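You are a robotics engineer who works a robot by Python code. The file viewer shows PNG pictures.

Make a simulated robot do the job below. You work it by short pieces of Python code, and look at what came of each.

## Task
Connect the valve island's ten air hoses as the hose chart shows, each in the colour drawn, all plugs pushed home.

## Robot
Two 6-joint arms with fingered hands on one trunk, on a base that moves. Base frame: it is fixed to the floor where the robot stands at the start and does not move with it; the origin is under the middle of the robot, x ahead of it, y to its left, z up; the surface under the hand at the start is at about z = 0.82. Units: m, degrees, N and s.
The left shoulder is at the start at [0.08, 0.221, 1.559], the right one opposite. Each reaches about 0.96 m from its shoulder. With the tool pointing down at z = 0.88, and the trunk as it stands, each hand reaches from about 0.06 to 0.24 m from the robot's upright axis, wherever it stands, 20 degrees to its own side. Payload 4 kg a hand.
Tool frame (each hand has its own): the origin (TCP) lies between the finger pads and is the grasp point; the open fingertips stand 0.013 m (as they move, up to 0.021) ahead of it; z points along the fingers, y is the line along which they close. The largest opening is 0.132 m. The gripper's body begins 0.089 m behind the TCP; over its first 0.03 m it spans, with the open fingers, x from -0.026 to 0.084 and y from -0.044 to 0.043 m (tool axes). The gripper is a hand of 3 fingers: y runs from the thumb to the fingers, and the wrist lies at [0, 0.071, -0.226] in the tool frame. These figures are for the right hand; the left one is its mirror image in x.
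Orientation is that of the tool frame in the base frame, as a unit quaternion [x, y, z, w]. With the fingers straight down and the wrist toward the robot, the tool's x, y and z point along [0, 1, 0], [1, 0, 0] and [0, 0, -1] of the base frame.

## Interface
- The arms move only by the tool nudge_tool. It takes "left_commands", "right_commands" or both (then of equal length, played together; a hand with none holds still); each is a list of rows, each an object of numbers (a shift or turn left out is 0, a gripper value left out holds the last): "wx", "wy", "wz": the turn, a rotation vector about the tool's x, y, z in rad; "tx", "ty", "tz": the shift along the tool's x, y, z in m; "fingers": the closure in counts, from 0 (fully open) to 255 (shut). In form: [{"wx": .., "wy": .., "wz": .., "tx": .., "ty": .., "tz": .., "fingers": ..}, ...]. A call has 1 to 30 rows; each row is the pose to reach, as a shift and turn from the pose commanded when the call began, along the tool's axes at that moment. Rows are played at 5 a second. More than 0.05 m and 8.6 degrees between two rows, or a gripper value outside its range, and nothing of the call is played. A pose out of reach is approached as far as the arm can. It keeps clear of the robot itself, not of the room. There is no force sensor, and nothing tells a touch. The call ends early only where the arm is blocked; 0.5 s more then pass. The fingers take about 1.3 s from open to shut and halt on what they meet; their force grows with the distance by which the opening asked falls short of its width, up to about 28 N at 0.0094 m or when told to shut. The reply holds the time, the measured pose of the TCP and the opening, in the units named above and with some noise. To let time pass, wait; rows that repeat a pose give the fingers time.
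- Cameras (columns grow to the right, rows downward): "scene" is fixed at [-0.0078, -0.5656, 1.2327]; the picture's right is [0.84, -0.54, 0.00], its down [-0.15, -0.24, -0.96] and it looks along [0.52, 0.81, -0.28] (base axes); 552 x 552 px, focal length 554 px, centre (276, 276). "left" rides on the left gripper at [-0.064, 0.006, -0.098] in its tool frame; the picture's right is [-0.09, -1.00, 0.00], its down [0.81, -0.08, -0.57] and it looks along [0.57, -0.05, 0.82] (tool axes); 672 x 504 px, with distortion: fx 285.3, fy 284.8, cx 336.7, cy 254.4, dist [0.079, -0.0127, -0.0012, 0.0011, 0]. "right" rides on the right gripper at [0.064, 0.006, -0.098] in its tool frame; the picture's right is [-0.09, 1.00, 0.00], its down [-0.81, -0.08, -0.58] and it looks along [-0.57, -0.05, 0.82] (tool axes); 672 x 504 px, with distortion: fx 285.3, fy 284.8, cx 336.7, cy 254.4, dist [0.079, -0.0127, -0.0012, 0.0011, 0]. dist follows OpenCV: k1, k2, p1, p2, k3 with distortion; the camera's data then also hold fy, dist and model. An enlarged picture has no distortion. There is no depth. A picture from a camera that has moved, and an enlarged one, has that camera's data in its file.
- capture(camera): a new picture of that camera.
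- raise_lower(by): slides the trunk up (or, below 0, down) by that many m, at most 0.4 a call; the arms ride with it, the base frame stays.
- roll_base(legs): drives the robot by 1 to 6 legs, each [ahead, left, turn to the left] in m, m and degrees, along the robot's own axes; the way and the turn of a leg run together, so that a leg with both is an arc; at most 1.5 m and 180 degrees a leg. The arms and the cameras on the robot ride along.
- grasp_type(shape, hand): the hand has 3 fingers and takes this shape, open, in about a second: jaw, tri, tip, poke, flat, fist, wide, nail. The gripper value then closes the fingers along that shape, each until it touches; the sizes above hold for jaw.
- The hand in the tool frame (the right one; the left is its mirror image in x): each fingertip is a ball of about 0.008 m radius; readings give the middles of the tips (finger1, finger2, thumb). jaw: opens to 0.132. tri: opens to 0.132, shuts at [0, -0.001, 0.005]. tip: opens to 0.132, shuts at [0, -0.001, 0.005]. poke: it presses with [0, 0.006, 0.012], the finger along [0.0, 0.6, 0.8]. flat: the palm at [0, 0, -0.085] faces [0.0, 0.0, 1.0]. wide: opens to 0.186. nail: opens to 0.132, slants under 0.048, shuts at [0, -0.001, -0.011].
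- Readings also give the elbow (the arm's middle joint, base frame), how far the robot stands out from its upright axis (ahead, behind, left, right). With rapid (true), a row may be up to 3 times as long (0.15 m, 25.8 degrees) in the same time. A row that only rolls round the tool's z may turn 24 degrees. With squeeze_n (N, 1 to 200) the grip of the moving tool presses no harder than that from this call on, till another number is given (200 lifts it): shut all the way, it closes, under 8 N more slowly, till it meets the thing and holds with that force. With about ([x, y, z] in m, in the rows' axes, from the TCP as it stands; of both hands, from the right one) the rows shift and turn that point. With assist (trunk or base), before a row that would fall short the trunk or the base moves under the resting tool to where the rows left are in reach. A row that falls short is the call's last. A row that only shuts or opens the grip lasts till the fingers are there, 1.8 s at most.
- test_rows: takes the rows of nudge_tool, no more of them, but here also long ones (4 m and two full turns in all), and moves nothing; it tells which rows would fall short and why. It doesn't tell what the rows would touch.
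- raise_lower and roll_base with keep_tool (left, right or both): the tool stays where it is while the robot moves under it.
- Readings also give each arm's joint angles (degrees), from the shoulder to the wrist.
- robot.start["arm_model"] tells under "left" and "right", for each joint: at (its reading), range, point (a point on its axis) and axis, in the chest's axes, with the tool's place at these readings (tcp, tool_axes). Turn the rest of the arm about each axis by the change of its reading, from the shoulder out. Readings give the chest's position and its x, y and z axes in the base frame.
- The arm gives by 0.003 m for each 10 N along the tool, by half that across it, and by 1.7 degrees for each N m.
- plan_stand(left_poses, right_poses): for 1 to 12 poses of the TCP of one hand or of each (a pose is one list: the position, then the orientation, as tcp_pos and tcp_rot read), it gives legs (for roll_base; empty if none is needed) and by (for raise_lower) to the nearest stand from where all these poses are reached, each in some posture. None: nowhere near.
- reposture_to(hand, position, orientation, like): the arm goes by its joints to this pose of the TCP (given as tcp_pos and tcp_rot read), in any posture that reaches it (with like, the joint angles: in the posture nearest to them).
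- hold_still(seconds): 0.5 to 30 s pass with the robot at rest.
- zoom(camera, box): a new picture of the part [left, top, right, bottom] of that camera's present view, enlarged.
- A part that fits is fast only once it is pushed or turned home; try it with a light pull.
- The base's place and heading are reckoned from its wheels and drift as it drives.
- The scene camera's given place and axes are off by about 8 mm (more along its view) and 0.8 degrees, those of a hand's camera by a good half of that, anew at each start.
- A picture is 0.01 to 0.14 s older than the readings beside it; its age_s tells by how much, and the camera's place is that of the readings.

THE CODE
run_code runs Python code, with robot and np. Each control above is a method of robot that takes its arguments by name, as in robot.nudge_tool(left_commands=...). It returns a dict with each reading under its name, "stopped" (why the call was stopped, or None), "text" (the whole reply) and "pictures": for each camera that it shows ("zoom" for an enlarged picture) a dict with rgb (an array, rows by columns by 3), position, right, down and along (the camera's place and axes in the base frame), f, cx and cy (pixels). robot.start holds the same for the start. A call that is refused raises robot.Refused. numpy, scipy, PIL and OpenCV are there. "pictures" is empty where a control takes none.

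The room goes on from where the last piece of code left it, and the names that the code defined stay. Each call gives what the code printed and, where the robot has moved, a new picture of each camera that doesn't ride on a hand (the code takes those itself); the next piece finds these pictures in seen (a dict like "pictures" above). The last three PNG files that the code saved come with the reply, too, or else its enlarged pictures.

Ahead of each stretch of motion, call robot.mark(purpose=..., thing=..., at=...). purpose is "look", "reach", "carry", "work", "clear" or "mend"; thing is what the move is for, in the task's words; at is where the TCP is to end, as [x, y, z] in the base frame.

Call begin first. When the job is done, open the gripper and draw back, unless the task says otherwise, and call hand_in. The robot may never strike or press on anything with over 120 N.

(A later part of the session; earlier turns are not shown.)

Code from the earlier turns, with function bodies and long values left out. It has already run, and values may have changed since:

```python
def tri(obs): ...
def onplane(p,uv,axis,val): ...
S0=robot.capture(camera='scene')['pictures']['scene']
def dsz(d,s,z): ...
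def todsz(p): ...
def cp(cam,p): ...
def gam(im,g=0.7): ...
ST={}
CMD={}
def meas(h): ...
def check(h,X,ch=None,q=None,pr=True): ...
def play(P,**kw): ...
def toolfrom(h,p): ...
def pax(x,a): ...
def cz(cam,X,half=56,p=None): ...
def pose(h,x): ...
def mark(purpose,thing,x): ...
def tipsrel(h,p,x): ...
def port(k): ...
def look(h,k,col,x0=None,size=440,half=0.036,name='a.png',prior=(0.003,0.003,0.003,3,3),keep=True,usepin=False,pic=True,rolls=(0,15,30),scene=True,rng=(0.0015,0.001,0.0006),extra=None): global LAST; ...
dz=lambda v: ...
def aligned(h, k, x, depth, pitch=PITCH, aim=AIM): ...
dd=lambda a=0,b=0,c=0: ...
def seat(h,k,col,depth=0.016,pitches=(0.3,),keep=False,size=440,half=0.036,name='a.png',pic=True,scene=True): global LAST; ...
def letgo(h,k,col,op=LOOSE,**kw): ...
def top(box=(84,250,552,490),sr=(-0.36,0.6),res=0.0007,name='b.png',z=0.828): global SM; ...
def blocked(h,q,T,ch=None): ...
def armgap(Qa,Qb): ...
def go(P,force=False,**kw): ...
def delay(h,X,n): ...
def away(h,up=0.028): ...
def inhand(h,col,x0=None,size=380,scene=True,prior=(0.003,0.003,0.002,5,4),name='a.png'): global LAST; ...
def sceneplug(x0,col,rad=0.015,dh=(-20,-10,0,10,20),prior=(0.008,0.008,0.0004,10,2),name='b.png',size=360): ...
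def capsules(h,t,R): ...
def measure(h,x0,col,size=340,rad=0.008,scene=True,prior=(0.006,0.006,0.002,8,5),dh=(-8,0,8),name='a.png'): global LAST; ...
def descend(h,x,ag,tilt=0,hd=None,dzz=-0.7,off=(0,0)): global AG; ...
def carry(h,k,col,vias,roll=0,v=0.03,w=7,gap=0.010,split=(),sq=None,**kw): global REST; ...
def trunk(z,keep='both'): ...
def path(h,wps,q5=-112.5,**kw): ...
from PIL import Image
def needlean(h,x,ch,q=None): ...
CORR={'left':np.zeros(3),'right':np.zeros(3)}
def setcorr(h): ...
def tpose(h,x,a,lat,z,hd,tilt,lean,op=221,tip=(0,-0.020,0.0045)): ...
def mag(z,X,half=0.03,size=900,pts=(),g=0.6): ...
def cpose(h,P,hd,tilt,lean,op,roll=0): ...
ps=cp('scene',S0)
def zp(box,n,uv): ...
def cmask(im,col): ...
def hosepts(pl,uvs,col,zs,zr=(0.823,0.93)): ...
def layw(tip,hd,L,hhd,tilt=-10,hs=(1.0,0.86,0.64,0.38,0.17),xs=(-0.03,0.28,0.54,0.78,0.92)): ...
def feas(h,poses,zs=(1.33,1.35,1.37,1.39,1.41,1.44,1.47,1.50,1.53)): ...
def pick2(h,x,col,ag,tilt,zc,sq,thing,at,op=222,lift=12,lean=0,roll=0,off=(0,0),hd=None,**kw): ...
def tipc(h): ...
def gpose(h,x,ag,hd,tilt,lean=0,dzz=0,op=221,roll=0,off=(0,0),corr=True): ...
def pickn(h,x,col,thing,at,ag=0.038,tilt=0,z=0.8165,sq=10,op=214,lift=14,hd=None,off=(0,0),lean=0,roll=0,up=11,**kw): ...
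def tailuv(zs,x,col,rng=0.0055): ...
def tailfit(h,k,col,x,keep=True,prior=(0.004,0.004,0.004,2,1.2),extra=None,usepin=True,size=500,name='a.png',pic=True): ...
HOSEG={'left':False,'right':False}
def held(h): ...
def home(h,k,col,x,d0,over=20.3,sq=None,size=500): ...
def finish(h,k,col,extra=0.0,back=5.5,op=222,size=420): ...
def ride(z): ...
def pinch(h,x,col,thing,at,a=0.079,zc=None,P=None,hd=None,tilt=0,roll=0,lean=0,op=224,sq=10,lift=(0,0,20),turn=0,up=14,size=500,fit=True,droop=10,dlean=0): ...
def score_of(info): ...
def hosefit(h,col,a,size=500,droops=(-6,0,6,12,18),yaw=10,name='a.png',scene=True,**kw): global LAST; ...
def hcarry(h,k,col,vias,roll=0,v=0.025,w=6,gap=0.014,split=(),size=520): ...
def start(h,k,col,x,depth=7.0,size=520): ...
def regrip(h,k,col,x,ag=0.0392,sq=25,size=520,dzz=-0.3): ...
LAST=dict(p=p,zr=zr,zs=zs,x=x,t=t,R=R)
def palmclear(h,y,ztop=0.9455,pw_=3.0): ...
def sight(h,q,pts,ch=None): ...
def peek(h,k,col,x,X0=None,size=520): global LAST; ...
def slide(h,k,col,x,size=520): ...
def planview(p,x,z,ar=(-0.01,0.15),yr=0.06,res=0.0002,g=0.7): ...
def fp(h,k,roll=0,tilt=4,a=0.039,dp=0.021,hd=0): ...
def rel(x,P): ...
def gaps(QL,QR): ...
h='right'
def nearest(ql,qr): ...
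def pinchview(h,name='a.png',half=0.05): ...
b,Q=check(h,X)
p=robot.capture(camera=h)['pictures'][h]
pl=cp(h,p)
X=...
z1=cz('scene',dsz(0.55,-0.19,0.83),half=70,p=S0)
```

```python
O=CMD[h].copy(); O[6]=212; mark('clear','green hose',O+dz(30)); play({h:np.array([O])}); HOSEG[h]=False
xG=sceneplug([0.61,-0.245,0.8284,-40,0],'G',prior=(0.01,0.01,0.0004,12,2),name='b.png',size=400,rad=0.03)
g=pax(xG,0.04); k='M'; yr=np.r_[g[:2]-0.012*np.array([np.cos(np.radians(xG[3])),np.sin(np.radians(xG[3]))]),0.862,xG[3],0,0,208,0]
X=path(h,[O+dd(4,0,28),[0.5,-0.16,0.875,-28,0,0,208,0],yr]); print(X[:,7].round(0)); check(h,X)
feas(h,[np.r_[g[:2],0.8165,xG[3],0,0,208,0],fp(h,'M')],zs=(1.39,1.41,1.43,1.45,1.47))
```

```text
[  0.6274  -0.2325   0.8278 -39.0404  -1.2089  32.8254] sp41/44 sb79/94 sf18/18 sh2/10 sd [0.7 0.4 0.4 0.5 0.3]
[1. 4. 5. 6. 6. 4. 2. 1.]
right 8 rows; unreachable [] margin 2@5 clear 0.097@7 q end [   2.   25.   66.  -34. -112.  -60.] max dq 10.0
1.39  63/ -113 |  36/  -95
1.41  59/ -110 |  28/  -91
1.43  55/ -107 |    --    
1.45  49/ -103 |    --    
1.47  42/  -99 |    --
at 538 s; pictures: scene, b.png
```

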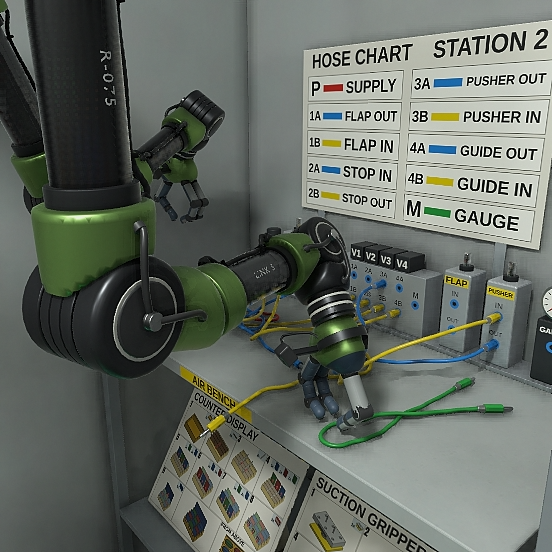

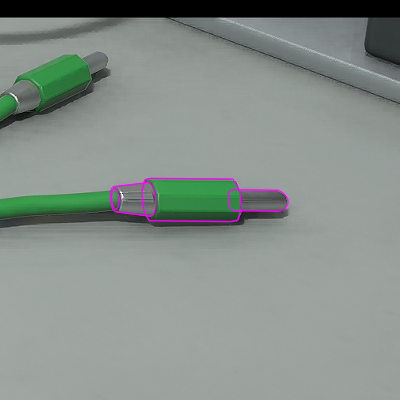

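```python
yr[2]=0.862+0.049; mark('reach','green hose plug',yr-[0,0,0.049,0,0,0,0,0])
X=path(h,[O+dd(4,0,28),[0.5,-0.16,0.895,-28,0,0,208,0],yr]); go({h:X}); ride(1.40); print(CMD[h])
x=measure(h,xG,'G',size=520,rad=0.005); setcorr(h)
```

```text
right 8 rows; unreachable [] margin 2@5 clear 0.105@0 q end [   3.   17.   86.  -33. -113.  -61.] max dq 5.0
trunk 1.4011 [array([-0.4, -3.2, -0.1]), array([-0.7, -1.5, -0.3])]
[  0.5871  -0.1998   0.8638 -39.0404   0.       0.     208.      12.6858]
rp17/22 rb67/75 rf20/22 rh7/11 sp34/44 sb83/94 sf4/20 sh10/10 sd [0.7 0.3 0.4 0.2 0.2] shift [-0.4  0.  -1. ] 
 plug [  0.6281  -0.2319   0.8273 -37.0236  -2.1561  35.0191] centre z 0.8284
corr [ 1.1  1.2 -0.3] meas-vis [ 0.4 -0.4 -0.6]
at 541 s; pictures: scene, a.png
```

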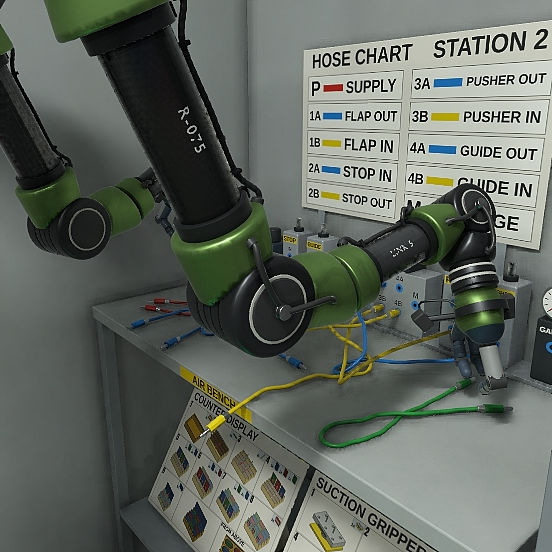

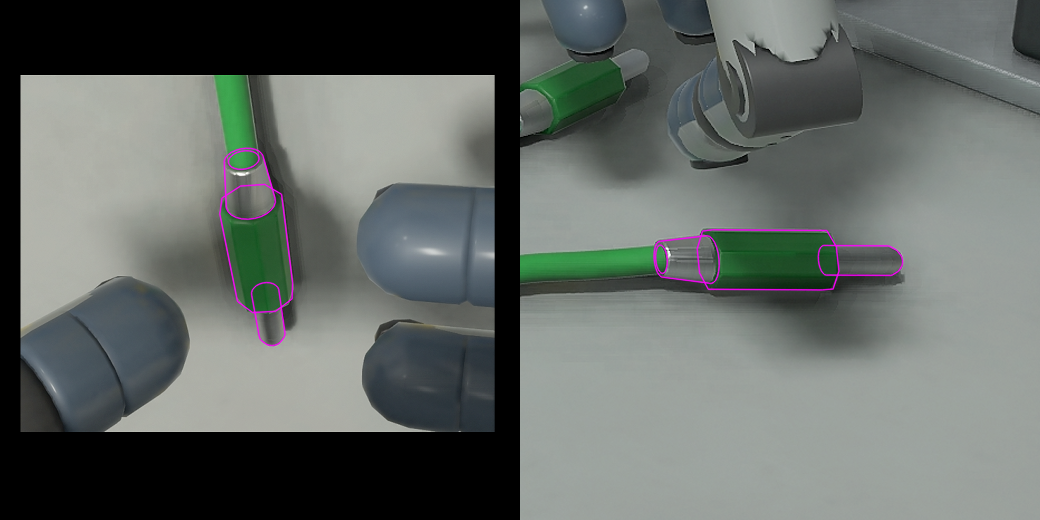

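```python
col='G'; HOSEG[h]=False
x=pickn(h,x,col,'green hose plug to M',port(k)-[0.04,0,0.012],ag=0.0402,z=0.8150,sq=10,op=216,hd=x[3]+1.2,size=520)
```

```text
right 7 rows; unreachable [] margin 2@1 clear 0.079@5 q end [   3.   27.   61.  -35. -110.  -63.] max dq 7.0
pressed mm [-1.3 -1.6 -0.9] [[0.0124, 0.0135, -0.013], [-0.0122, 0.0149, -0.0116], [0.0001, -0.012, -0.0141]]
[[0.011, 0.012, -0.0111], [-0.0125, 0.0128, -0.0123], [-0.0001, -0.0126, -0.0143]] 0.0104
rp20/21 rb34/45 rf15/18 rh1/8 sb7/8 sf1/3 sh10/10 sd [0.6 0.4 0.4 0.3 0.5] shift [-0.  -0.4 -0.2]
in hand: tip [-40.5  -1.4 -11.2] dir [-0.998 -0.062  0.009]
tips [[52.3, 10.2, -0.6], [28.9, 12.4, 0.8], [39.7, -13.7, 2.8]] roll 34.0
at 544 s; pictures: scene, a.png
```

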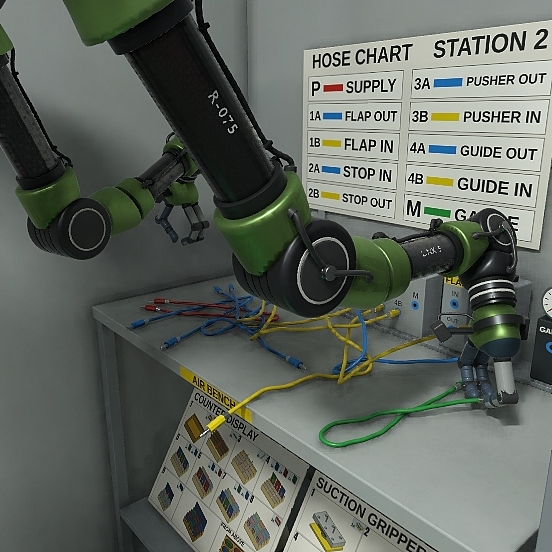

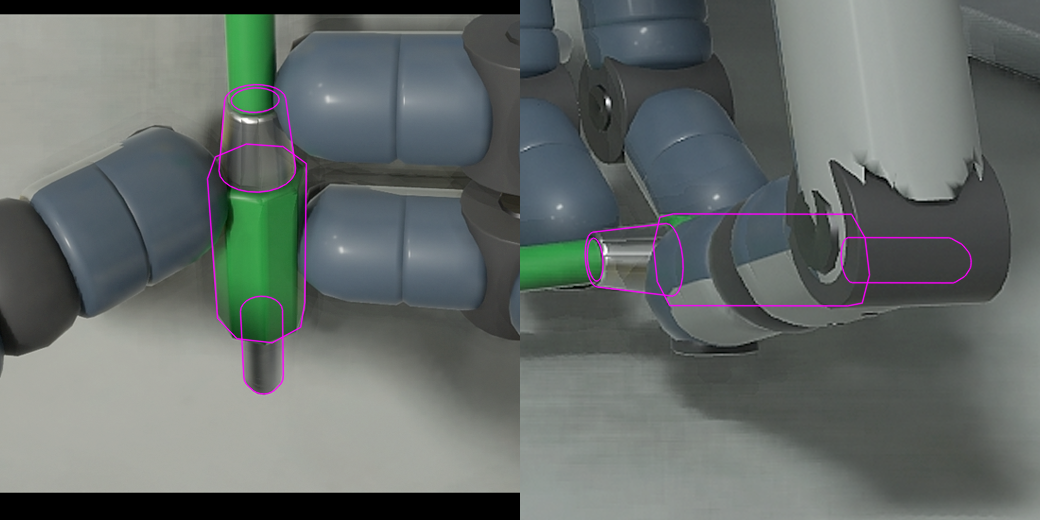

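```python
x=carry(h,k,col,[[0.595,-0.195,0.875,-28,0,0,255,0],[0.62,-0.11,0.92,-14,0,0,255,0],[0.658,-0.005,0.905,2,0,0,255,0]],v=0.022,w=6,split=(0.5,),size=520)
print(CMD[h])
```

```text
right 16 rows; unreachable [] margin 2@8 clear 0.048@15 q end [-20.  42.  47. -39. -99. -76.] max dq 8.0
[[0.011, 0.012, -0.0111], [-0.0125, 0.0128, -0.0123], [-0.0001, -0.0126, -0.0143]]
[[0.0125, 0.0113, -0.0125], [-0.0113, 0.0119, -0.0116], [-0.0001, -0.0126, -0.0143]]
ring 79 [-0.2 -0.9 -0.2] rp24/25 rb33/50 rf12/15 rh1/6 sb15/23 sf5/10 sh10/11 sd [0.2 0.1 0.3 0.3 0.3] 
 tip-port [-9.8  0.4  1. ] hd,pitch,roll [-0.5  5.5 27.9] | vs model [-0.3 -0.6  3.1 -0.3  5.2] | tool-cmd [ 0.5  1.2 -1.6] [-0.26 -0.15  0.08] lean -3.1
[  0.6828   0.018    0.8789   3.5822   0.9431   0.     255.       0.    ]
at 549 s; pictures: scene, a.png
```

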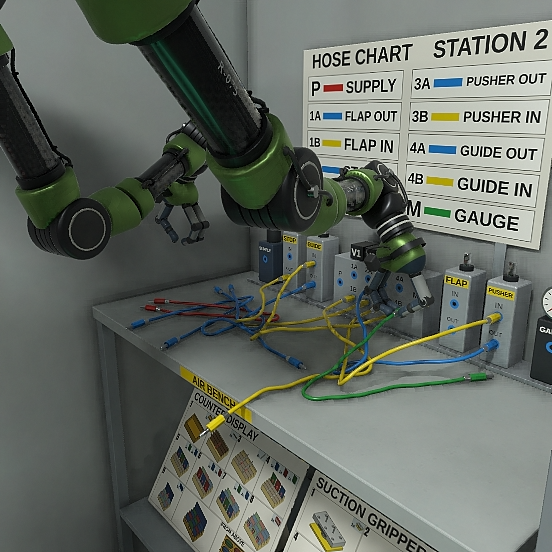

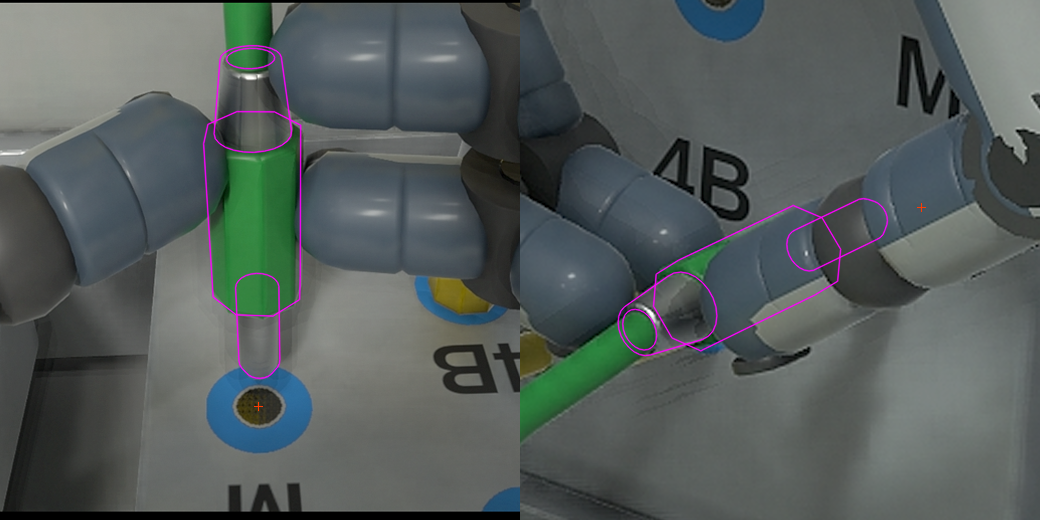

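```python
y=aligned(h,k,x,0,pitch=2.3,aim=np.zeros(3)); mark('work','green hose plug into M',y+dd(16)); print(y.round(3),palmclear(h,y+dd(16)))
go({h:np.array([y+dd(v) for v in (-8,-4,-1,2,4.5)])})
x=look(h,k,col,usepin=False,prior=(0.003,0.003,0.002,3,3),rolls=(22,7,37),size=520)
```

```text
[  0.692   0.017   0.88    4.107  -2.24    0.    255.      0.   ] (0.0219, array([-0.015, -0.001, -0.087]), array([0.726, 0.017, 0.966]))
right 5 rows; unreachable [] margin 16@0 clear 0.023@4 q end [-19.  49.  35. -38. -96. -76.] max dq 2.0
ring 78 [ 0.  -0.8  0. ] rb36/52 rf12/15 rh1/6 sb14/24 sf8/10 sh10/11 sd [0.2 0.3 0.4 0.4 0.5] 
 tip-port [4.  0.3 0.1] hd,pitch,roll [ 1.3  2.7 30.1] | vs model [-0.3  0.7  0.4  0.9  0.6] | tool-cmd [ 0.2  0.5 -1.8] [ 0.11 -0.34 -0.19] lean -2.9
at 551 s; pictures: scene, a.png
```

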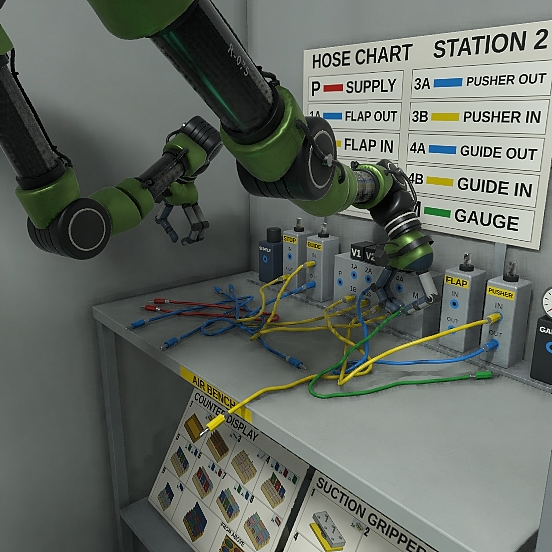

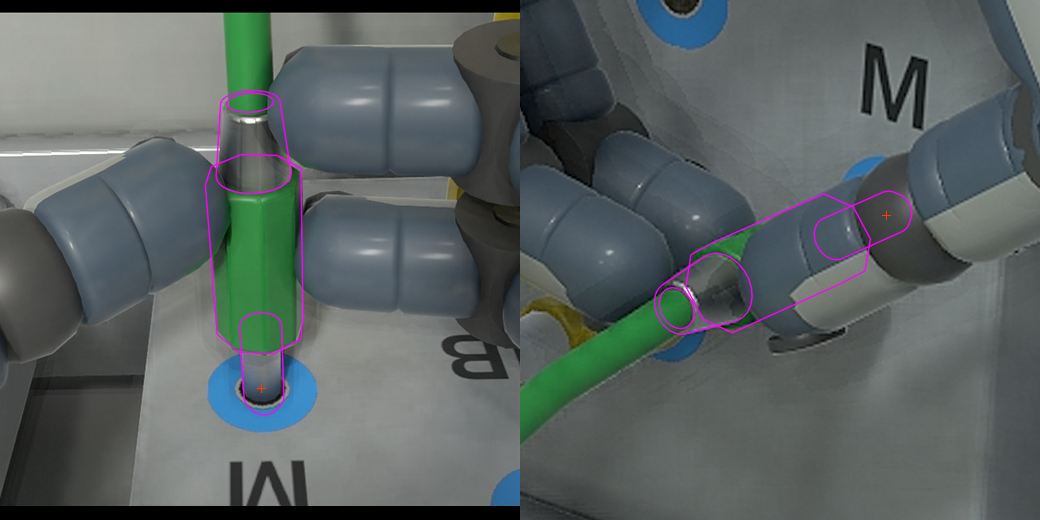

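```python
y=CMD[h]+dd(0,0.6,1.7); y[4]-=0.5; y[3]-=0.6
go({h:np.array([y+dd(v) for v in (0.5,3.5,6.5,9.5,12.3,15,17)])},squeeze_n=22); print(ST[h+'_fingertips'])
x=seat(h,k,col,0.016,pitches=(0.3,-1.5),size=500,keep=True)
```

```text
right 7 rows; unreachable [5, 6] margin -1@5 clear 0.006@5 q end [-19.  55.  23. -38. -92. -72.] max dq 14.0
Traceback (most recent call last):
  File "code291", line 2, in <module>
    go({h:np.array([y+dd(v) for v in (0.5,3.5,6.5,9.5,12.3,15,17)])},squeeze_n=22); print(ST[h+'_fingertips'])
    ~~^^^^^^^^^^^^^^^^^^^^^^^^^^^^^^^^^^^^^^^^^^^^^^^^^^^^^^^^^^^^^^^^^^^^^^^^^^^^
  File "code82", line 11, in go
    b,QQ[h]=check(h,X); assert force or not b
                               ^^^^^^^^^^^^^^
AssertionError
at 551 s; pictures: none, as the robot has not moved
```

```python
X=[]; c=CMD[h].copy(); c0=c[:3]+todsz(pose(h,c)[1]@tipc(h))
for v,tl in zip((0.5,3.5,6.5,9.5,12.3,15,17),(-2.2,-1.6,-0.8,0,0.8,1.4,1.8)):
    y=c.copy(); y[4]=tl; y[3]-=0.6; y[:3]=c0+np.array([v,0.6,1.8])/1000-todsz(pose(h,y)[1]@tipc(h)); X.append(y)
X=np.array(X); b,Q=check(h,X); print(Q[:,2].round(0))
if not b:
    play({h:X},squeeze_n=20); print(ST[h+'_fingertips'])
    x=seat(h,k,col,0.016,pitches=(0.3,-1.5),size=500,keep=True)
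```

```text
right 7 rows; unreachable [] margin 19@0 clear 0.020@6 q end [-19.  49.  34. -39. -93. -72.] max dq 1.0
[35. 34. 34. 34. 34. 34. 34.]
[[0.0113, 0.0112, -0.0108], [-0.0117, 0.0118, -0.0101], [-0.0005, -0.0085, -0.0168]]
ring 55 [-0.6 -0.1 -0.6] rb9/32 sb8/12 sf1/8 sd [1.2 0.4 0.4 0.8 0.8] 
 DEPTH 14.3 [0.3 0.2] hd,pitch [1.4 1.9] | tool-cmd [-4.6  0.1 -0.6] [-0.17 -0.35 -0.31] lean -0.5
at 553 s; pictures: scene, a.png
```

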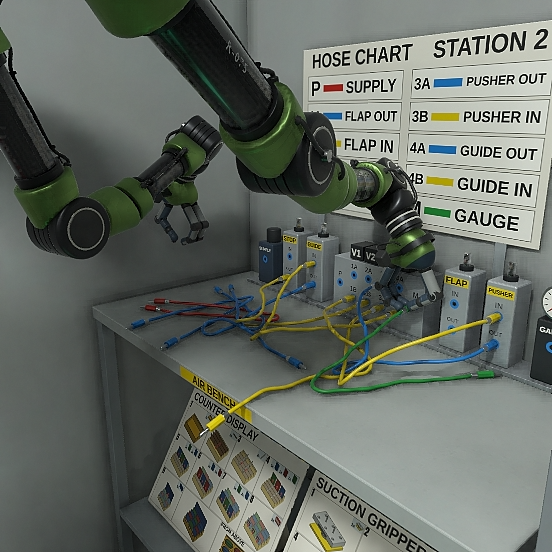

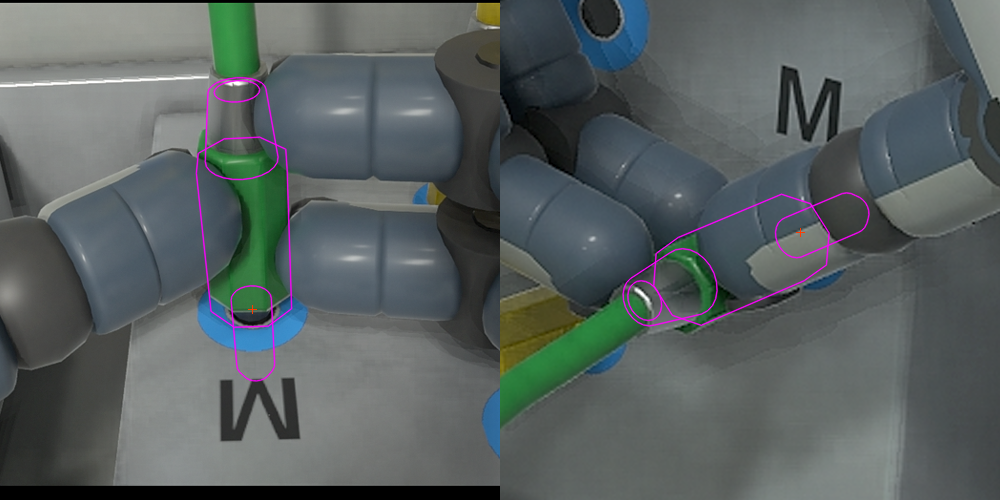

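```python
c=CMD[h].copy(); y=c+dd(-4,0,0); y2=c+dd(-11,0,-1.5); y[6]=235; y2[6]=224; y2[4]=4; y2[3]=1.5
mark('mend','green hose plug',y2); go({h:np.array([y,y2])}); print(ST[h+'_fingertips'])
x=seat(h,k,col,0.010,pitches=(3,0.5),size=520,half=0.04,keep=True); CORR[h]=CMD[h][:3]-todsz(LAST['t'])
print('tips',tipsrel(h,dict(LAST['p'],position=LAST['p']['position']+LAST['t']-toolfrom(h,LAST['p'])[0]),x).round(1).tolist())
```

```text
right 2 rows; unreachable [] margin 19@1 clear 0.024@0 q end [-20.  45.  41. -39. -96. -71.] max dq 8.0
[[0.0116, 0.0157, -0.0099], [-0.0124, 0.0174, -0.0111], [-0.0004, -0.0174, -0.0104]]
ring 64 [-0.8 -0.9 -0.8] rb72/74 rf20/21 rh4/10 sb37/40 sf23/24 sh3/11 sd [0.1 0.2 0.2 0.3 0.3] 
 DEPTH 11.1 [0.1 0.1] hd,pitch [0.3 1.8] | tool-cmd [ 1.2  0.4 -1.6] [-0.09 -0.08 -0.29] lean -3.1
tips [[52.5, 14.8, -1.8], [28.6, 17.0, 0.3], [39.9, -18.1, -0.7]]
at 554 s; pictures: scene, a.png
```

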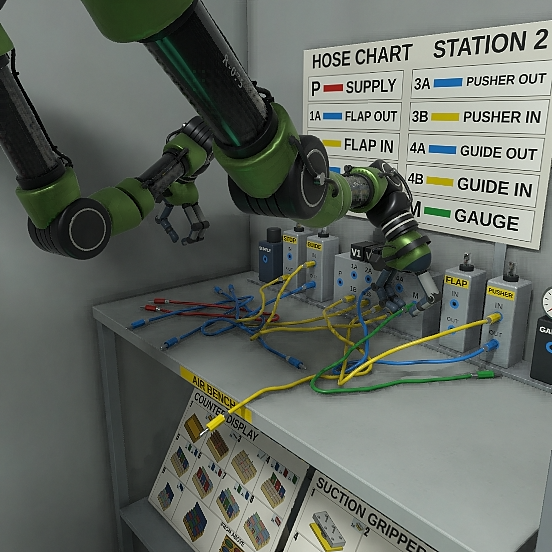

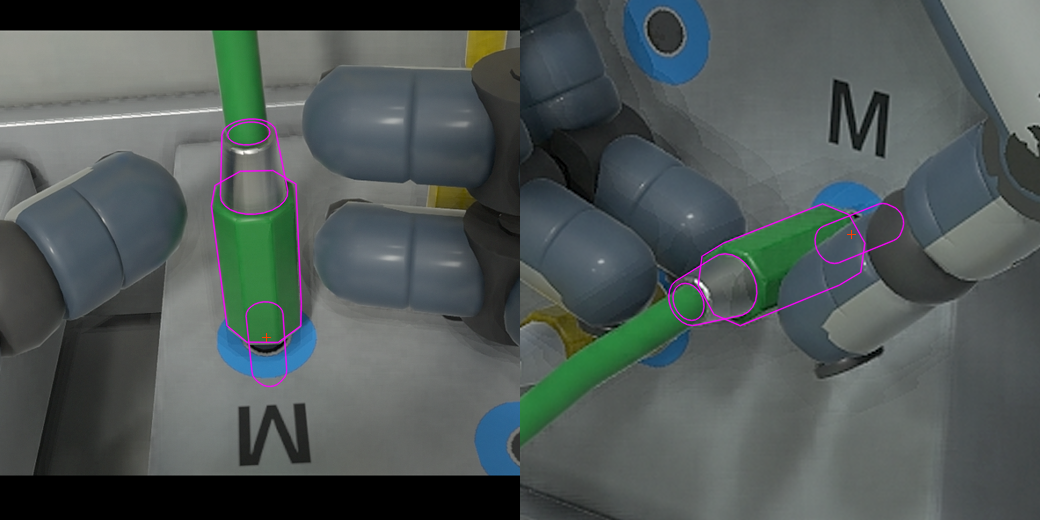

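```python
x=regrip(h,k,col,x,ag=0.0398,dzz=-0.8)
d0=x[0]-port(k)[0]
y=aligned(h,k,x,d0,pitch=-0.2,aim=np.array([0,0,0.0])); mark('work','green hose plug into M',y+dd(5))
X=np.array([y+dd(v) for v in np.linspace(0,21-d0*1000,5)]); go({h:X}); print(ST[h+'_fingertips'])
x=seat(h,k,col,0.016,pitches=(0.3,-1.5),size=500,keep=True)
```

```text
right 2 rows; unreachable [] margin 19@0 clear 0.043@0 q end [-20.  43.  46. -40. -96. -71.] max dq 0.0
adj [ 1.3  2.  -1.6] [-0.   1.8] [[0.0116, 0.0098, -0.0117], [-0.0118, 0.0125, -0.0123], [0.0001, -0.0121, -0.0126]]
ring 63 [-1.  -1.7 -1.1] rb45/52 rf13/17 rh1/10 sb25/27 sf5/10 sh7/10 sd [0.2 0.2 0.2 0.3 0.3] 
 DEPTH 11.2 [ 0.1 -0.3] hd,pitch [-0.4  0.4] | tool-cmd [ 0.9 -0.1 -2.8] [ 0.02 -0.24 -0.13] lean -3.2
[-40.3  -1.6 -11. ] [-0.995 -0.033  0.09 ]
right 5 rows; unreachable [] margin 19@0 clear 0.032@4 q end [-20.  46.  40. -39. -94. -70.] max dq 1.0
[[0.0116, 0.0098, -0.0117], [-0.0118, 0.0125, -0.0123], [0.0005, -0.0113, -0.0148]]
ring 64 [-0.4 -1.9 -0.4] rb43/49 rf11/15 rh7/9 sb17/20 sf6/7 sh7/10 sd [0.2 0.2 0.2 0.4 0.4] 
 DEPTH 16.2 [ 0.2 -0.3] hd,pitch [ 0.1 -0.2] | tool-cmd [-3.8 -0.3 -2.9] [ 0.   -0.14 -0.26] lean -1.8
at 556 s; pictures: scene, a.png
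```

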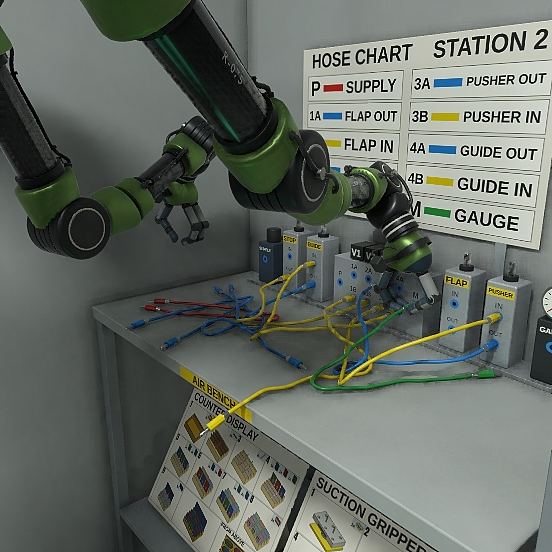

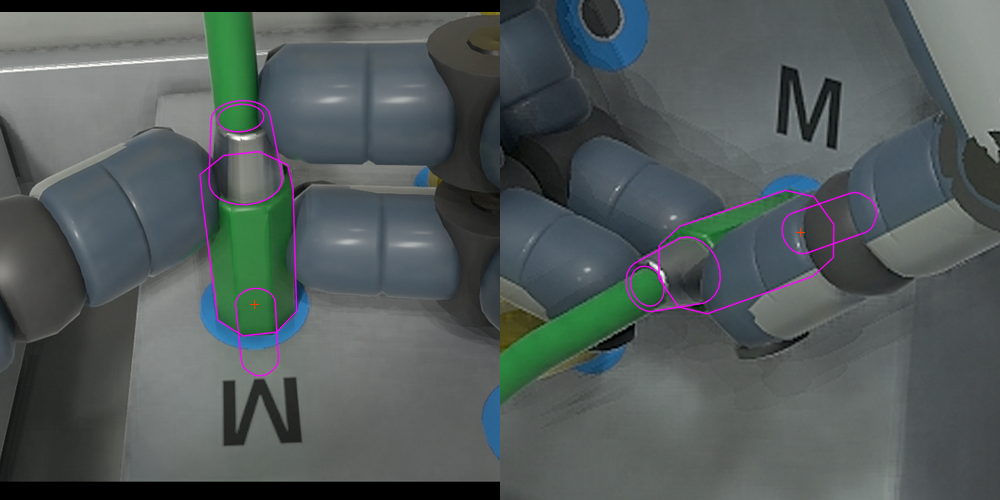

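```python
x=finish(h,k,col,back=6.2,size=420)
xG=sceneplug([0.665,-0.18,0.8284,-25,0],'G',prior=(0.01,0.01,0.0004,12,2),name='c.png',size=400,rad=0.03)
top(sr=(-0.36,0.6),name='b.png')
```

```text
ring 64 [-1.1  0.1 -1.3] rb44/48 rf6/15 rh8/9 sb13/16 sf7/7 sh6/10 sd [0.2 0.2 0.2 0.4 0.4] 
 DEPTH 16.1 [ 0.2 -0.4] hd,pitch [ 0.4 -1.1] | tool-cmd [ 1.2 -0.6 -1.8] [ 0.08  0.01 -0.2 ] lean -3.5
after pull 16.1
ring 64 [-1.1  0.1 -1.3] rb69/73 rf23/23 rh4/11 sb38/39 sf23/24 sh2/10 sd [0.1 0.2 0.2 0.3 0.3] 
 DEPTH 15.9 [ 0.  -0.3] hd,pitch [-0.3 -0.4] | tool-cmd [-0.2 -0.6 -1.9] [ 0.03 -0.08 -0.22] lean -3.2
[  0.7166  -0.1676   0.8291 -35.4656   1.4216  36.0635] sp35/41 sb78/91 sf17/18 sh2/10 sd [0.8 0.5 0.4 0.7 0.4]
at 558 s; pictures: scene, a.png, c.png, b.png
```

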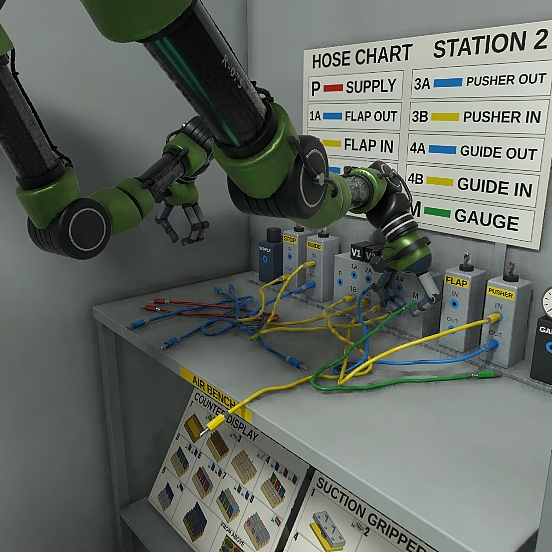

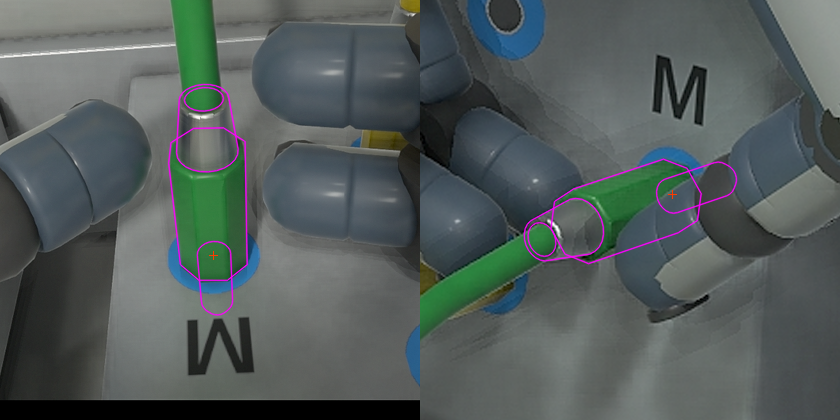

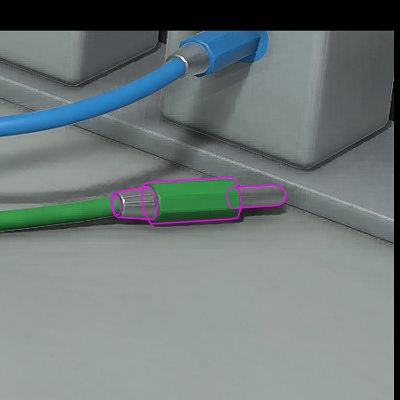

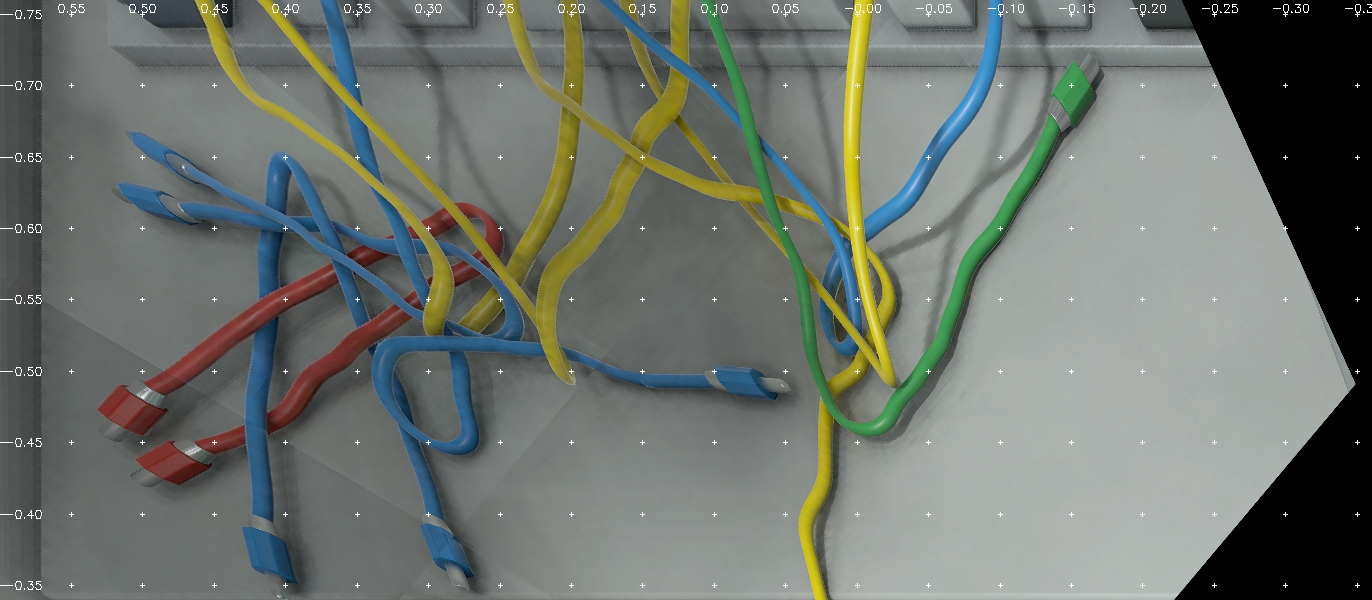

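```python
a1=away(h,0.028); a1[0]-=0.006
yr=np.r_[0.535,-0.095,0.915,-25,0,0,212,0]; mark('reach','green hose',yr)
X=path(h,[a1,[0.63,-0.04,0.935,-8,3,0,215,0],yr]); print(X[:,7].round(0)); go({h:X})
p=robot.capture(camera=h)['pictures'][h]; pl=cp(h,p); Image.fromarray(gam(p['rgb'],0.7)).save('a.png')
zs=cz('scene',dsz(0.56,-0.07,0.845),half=64,p=S0); Image.fromarray(gam(zs['rgb'],0.7)).save('b.png')
```

```text
[ 0.  3.  8. 12. 17. 22. 24. 25.]
right 8 rows; unreachable [] margin 2@7 clear 0.048@0 q end [ -14.    3.  111.  -39. -113.  -59.] max dq 17.0
at 561 s; pictures: scene, a.png, b.png
```

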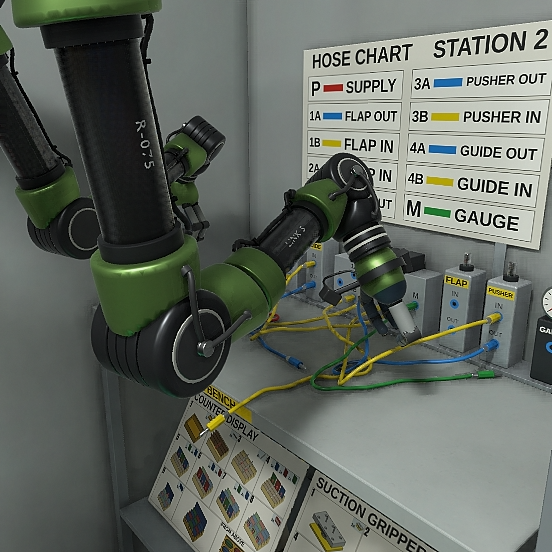

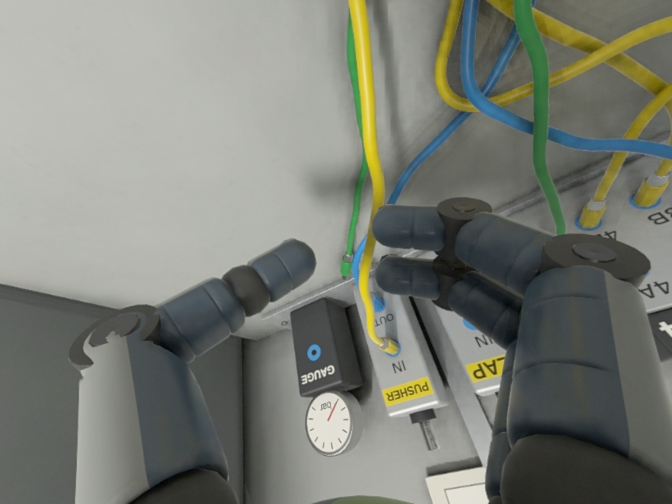

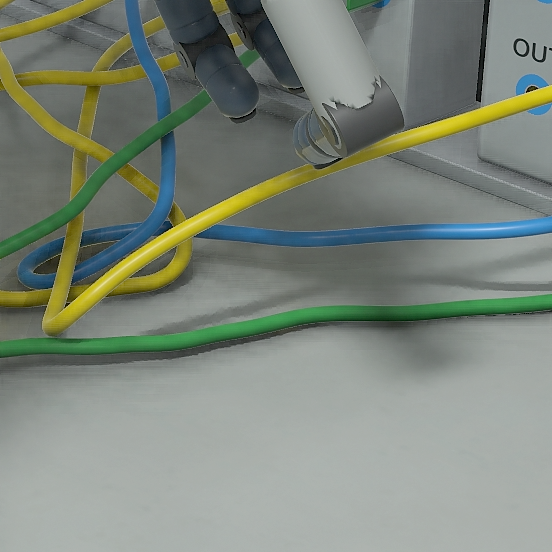

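```python
o=hosepts(pl,[(357,8),(362,50),(367,100),(372,150),(378,190)],'Y',zs); o=hosepts(pl,[(350,40),(353,75),(364,175),(356,210)],'G',zs)
for uv in ((10,349),(60,346),(120,346),(180,340),(240,330),(300,317)): print(uv,todsz(onplane(zs,uv,2,0.8255)).round(3))
```

```text
(np.int64(357), np.int64(8)) [([0.4935, -0.0526, 0.858], 'dia 6.4'), ([0.4698, -0.0579, 0.9165], 'dia 3.4'), ([0.4672, -0.0584, 0.923], 'dia 3.1')]
(np.int64(362), np.int64(46)) [([0.5066, -0.0553, 0.854], 'dia 7.0'), ([0.5007, -0.0561, 0.866], 'dia 6.4'), ([0.478, -0.0591, 0.912], 'dia 3.9')]
(np.int64(367), np.int64(100)) [([0.5151, -0.0621, 0.8725], 'dia 6.2'), ([0.5102, -0.0622, 0.88], 'dia 5.8')]
(np.int64(371), np.int64(150)) [([0.5309, -0.0692, 0.8805], 'dia 6.0')]
(np.int64(378), np.int64(189)) [([0.5496, -0.0746, 0.8855], 'dia 6.4')]
(np.int64(350), np.int64(40)) [([0.5133, -0.0575, 0.8295], 'dia 3.5'), ([0.4776, -0.0608, 0.9075], 'dia 1.7')]
(np.int64(353), np.int64(73)) [([0.5267, -0.0622, 0.829], 'dia 4.3'), ([0.4819, -0.0631, 0.9115], 'dia 2.0')]
(np.int64(362), np.int64(176)) [([0.5944, -0.0862, 0.8255], 'dia 5.9'), ([0.4994, -0.0722, 0.9245], 'dia 2.2')]
(np.int64(356), np.int64(209)) [([0.6241, -0.105, 0.825], 'dia 5.9')]
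(10, 349) [ 0.474 -0.021  0.826]
(60, 346) [ 0.49  -0.031  0.826]
(120, 346) [ 0.506 -0.045  0.826]
(180, 340) [ 0.526 -0.055  0.826]
(240, 330) [ 0.548 -0.064  0.826]
(300, 317) [ 0.573 -0.072  0.826]
at 561 s; pictures: none, as the robot has not moved
```

```python
ride(1.435)
hd=-22; u=np.array([np.cos(np.radians(hd)),np.sin(np.radians(hd)),0]); n=np.array([-u[1],u[0],0]); Gp=np.array([0.583,-0.079,0])
T1=Gp-0.052*n; T0=T1-0.04*n
A=np.r_[T0[:2],0.856,hd,0,0,30,0]
X=path(h,[np.r_[(T0-0.01*n-0.01*u)[:2],0.905,hd,0,0,90,0],A],v=0.022); print(X[:,7].round(0)); mark('reach','green hose',np.r_[T1[:2],0.839]); go({h:X})
print(ST[h+'_fingertips']); t,R=meas(h); print([todsz(t+R@np.array(f)).round(4) for f in ST[h+'_fingertips']])
check(h,np.array([np.r_[T1[:2],0.838,hd,0,0,30,0],np.r_[(T1-0.09*n-0.02*u)[:2],0.838,hd,0,0,30,0]]))
Image.fromarray(gam(robot.capture(camera=h)['pictures'][h]['rgb'],0.7)).save('a.png')
zs=cz('scene',dsz(0.57,-0.11,0.86),half=70,p=S0); Image.fromarray(gam(zs['rgb'],0.7)).resize((828,828),Image.BICUBIC).save('b.png')
```

```text
trunk 1.4338 [array([ 0.3, -2.5, -1. ]), array([0.6, 1.4, 0.1])]
[24. 20. 17. 13.  8.  4.  1.  0.  0.]
right 9 rows; unreachable [] margin 2@3 clear 0.120@8 q end [  -3.   16.   80.  -38. -110.  -74.] max dq 7.0
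[[0.0122, 0.0658, 0.0051], [-0.0123, 0.0657, 0.0046], [-0.0002, -0.067, 0.0041]]
[array([ 0.5627, -0.0971,  0.8513]), array([ 0.5854, -0.1063,  0.8518]), array([ 0.5244, -0.2248,  0.8523])]
right 2 rows; unreachable [] margin 5@0 clear 0.102@1 q end [   2.   10.   85.  -39. -107.  -78.] max dq 13.0
at 565 s; pictures: scene, a.png, b.png
```

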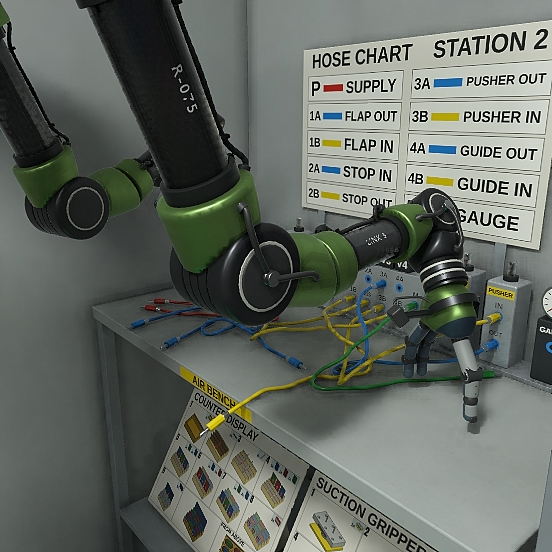

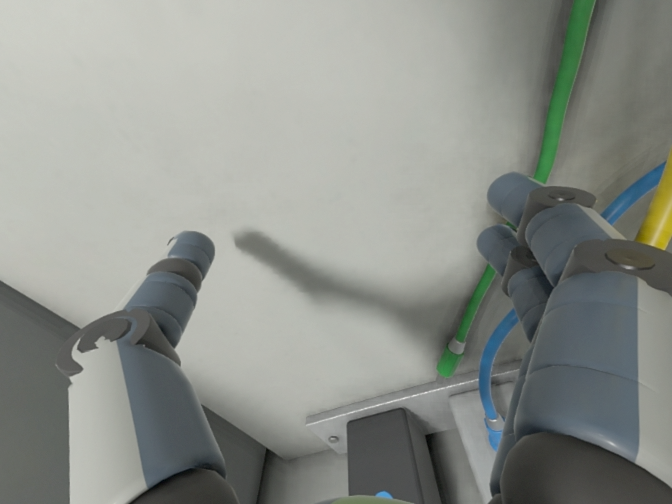

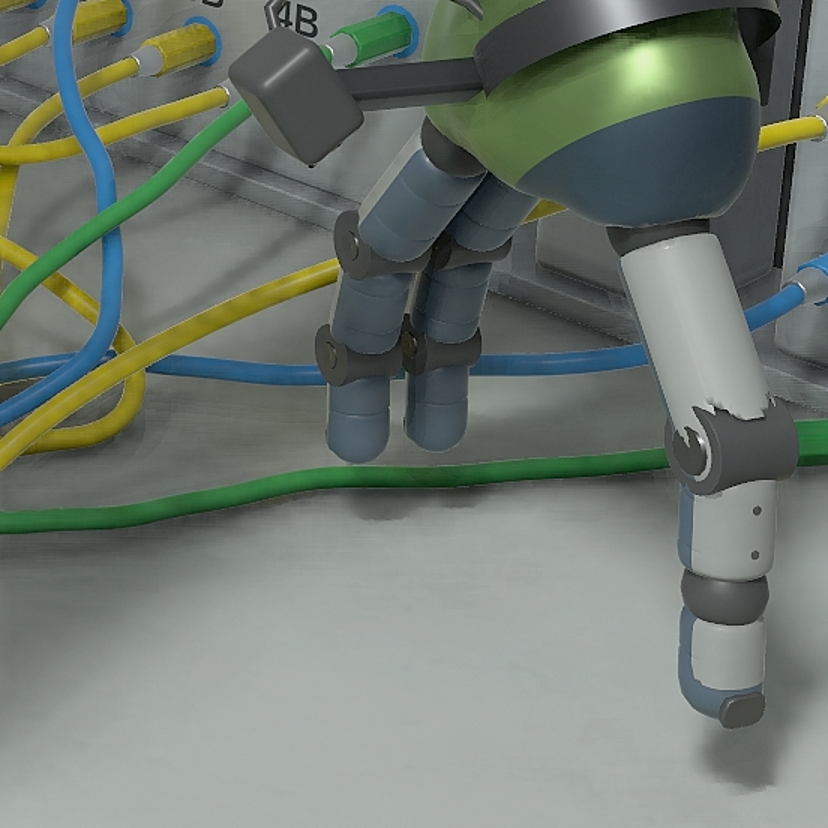

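```python
f=lambda P,z,hd_=hd:np.r_[P[:2],z,hd_,0,0,30,0]
T1=Gp-0.050*n; T2=T1-0.095*n-0.02*u
X=np.array([f(T0+0.4*(T1-T0),0.851),f(T0+0.85*(T1-T0),0.847),f(T1,0.840),f(T1-0.003*n,0.8365)]+list(path(h,[f(T2,0.8365,-30)],start=f(T1-0.003*n,0.8365),v=0.018,auto=False)))
mark('mend','green hose',X[-1]); go({h:X})
Image.fromarray(gam(robot.capture(camera=h)['pictures'][h]['rgb'],0.7)).save('a.png')
```

```text
right 11 rows; unreachable [] margin 4@10 clear 0.101@3 q end [   3.   11.   84.  -38. -111.  -71.] max dq 3.0
at 567 s; pictures: scene, a.png
```

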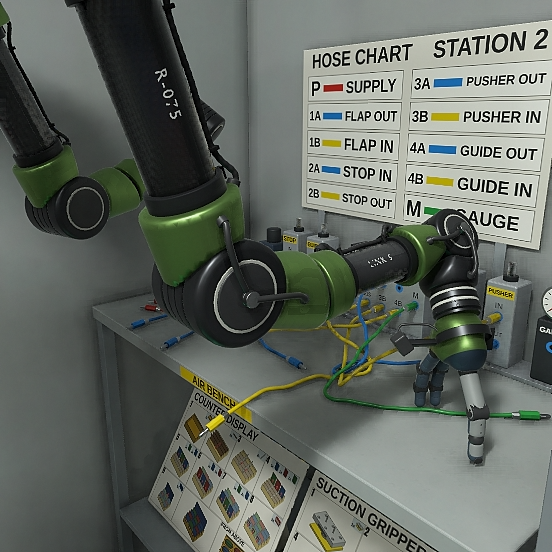

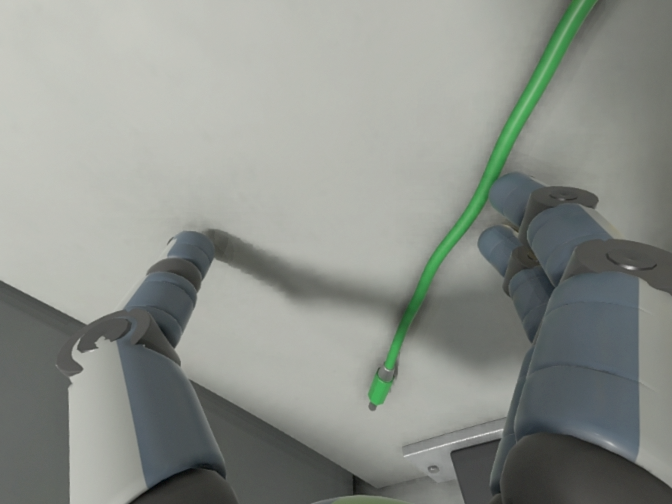

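```python
pl=cp(h,robot.capture(camera=h)['pictures'][h]); A=todsz(onplane(pl,(372,408),2,0.8284)); B=todsz(onplane(pl,(388,370),2,0.8284)); v=A-B; x0=np.r_[A,np.degrees(np.arctan2(v[1],v[0])),0]; print(x0)
xG=sceneplug(x0,'G',prior=(0.01,0.01,0.0004,12,2),name='c.png',size=300,rad=0.012)
g=pax(xG,0.052); k='GAUGE'; yr=np.r_[g[:2],0.864,xG[3]+3,0,0,208,0]; c=CMD[h].copy(); U=c+dd(6,4,24); U[6]=50
mark('reach','green hose plug',yr); X=path(h,[U,yr],v=0.022); print(X[:,7].round(0),X[:,6].round(0)); go({h:X})
x=measure(h,xG,'G',size=520,rad=0.02,dh=(-16,-8,0,8,16)); setcorr(h)
```

```text
[  0.645   -0.274    0.8284 -45.4338   0.    ]
[  0.6457  -0.2767   0.8286 -45.9228   0.3964  29.569 ] sp48/49 sb88/99 sf1/17 sh9/9 sd [0.7 0.3 0.4 0.5 0.3]
[0. 2. 3. 3. 2. 1. 0. 0.] [ 35.  58.  97. 128. 156. 183. 200. 208.]
right 8 rows; unreachable [] margin 2@4 clear 0.066@7 q end [   7.   31.   58.  -34. -112.  -60.] max dq 8.0
rp27/30 rb56/64 rf2/10 rh9/9 sp30/54 sb96/98 sh1/8 sd [0.7 0.3 0.4 0.3 0.3] shift [-0.7  0.3 -0.2] 
 plug [  0.6439  -0.2716   0.8278 -62.3072   0.3938  37.1639] centre z 0.8276
corr [ 0.7 -2.   0.1] meas-vis [ 0.8 -1.7  0.5]
at 569 s; pictures: scene, c.png, a.png
```

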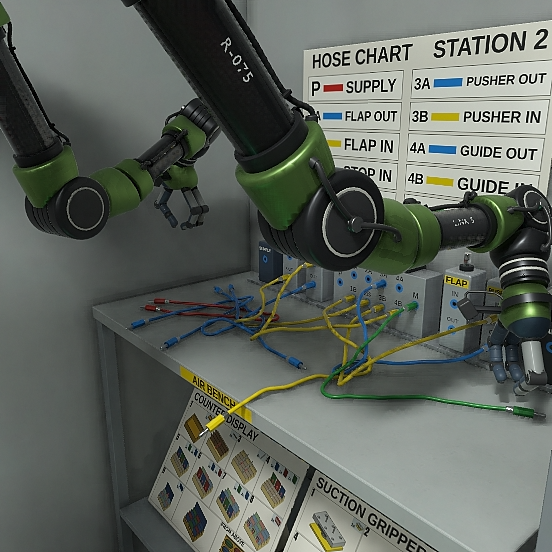

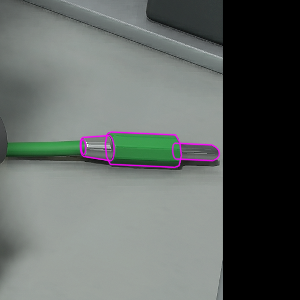

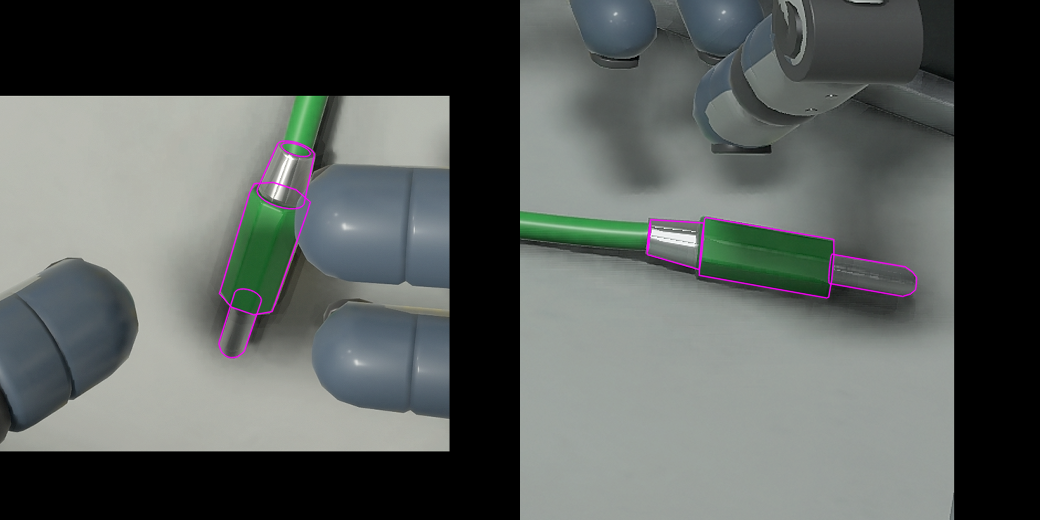

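```python
HOSEG[h]=False
x=pickn(h,x,col,'green hose plug to GAUGE',port(k)-[0.04,0,0.012],ag=0.0402,z=0.8146,sq=10,op=216,hd=x[3]+1.2,size=520)
```

```text
right 7 rows; unreachable [] margin 3@1 clear 0.034@4 q end [   8.   46.   23.  -23. -102.  -34.] max dq 10.0
pressed mm [3.1 0.7 1.6] [[0.0119, 0.0096, -0.0115], [-0.012, 0.0109, -0.0108], [0.0001, -0.0133, -0.0141]]
[[0.0119, 0.0096, -0.0115], [-0.012, 0.0109, -0.0108], [0.0001, -0.0133, -0.0141]] 0.0094
rp23/23 rb30/35 rf3/13 rh7/7 sp40/55 sb41/41 sh0/8 sd [0.6 0.2 0.3 0.3 0.5] shift [ 0.  -0.2  0.3]
in hand: tip [-38.2  -2.1 -10.3] dir [-0.999 -0.04   0.005]
tips [[50.5, 9.7, 1.0], [26.7, 11.9, 0.4], [37.8, -12.8, 3.6]] roll 42.0
at 573 s; pictures: scene, a.png
```

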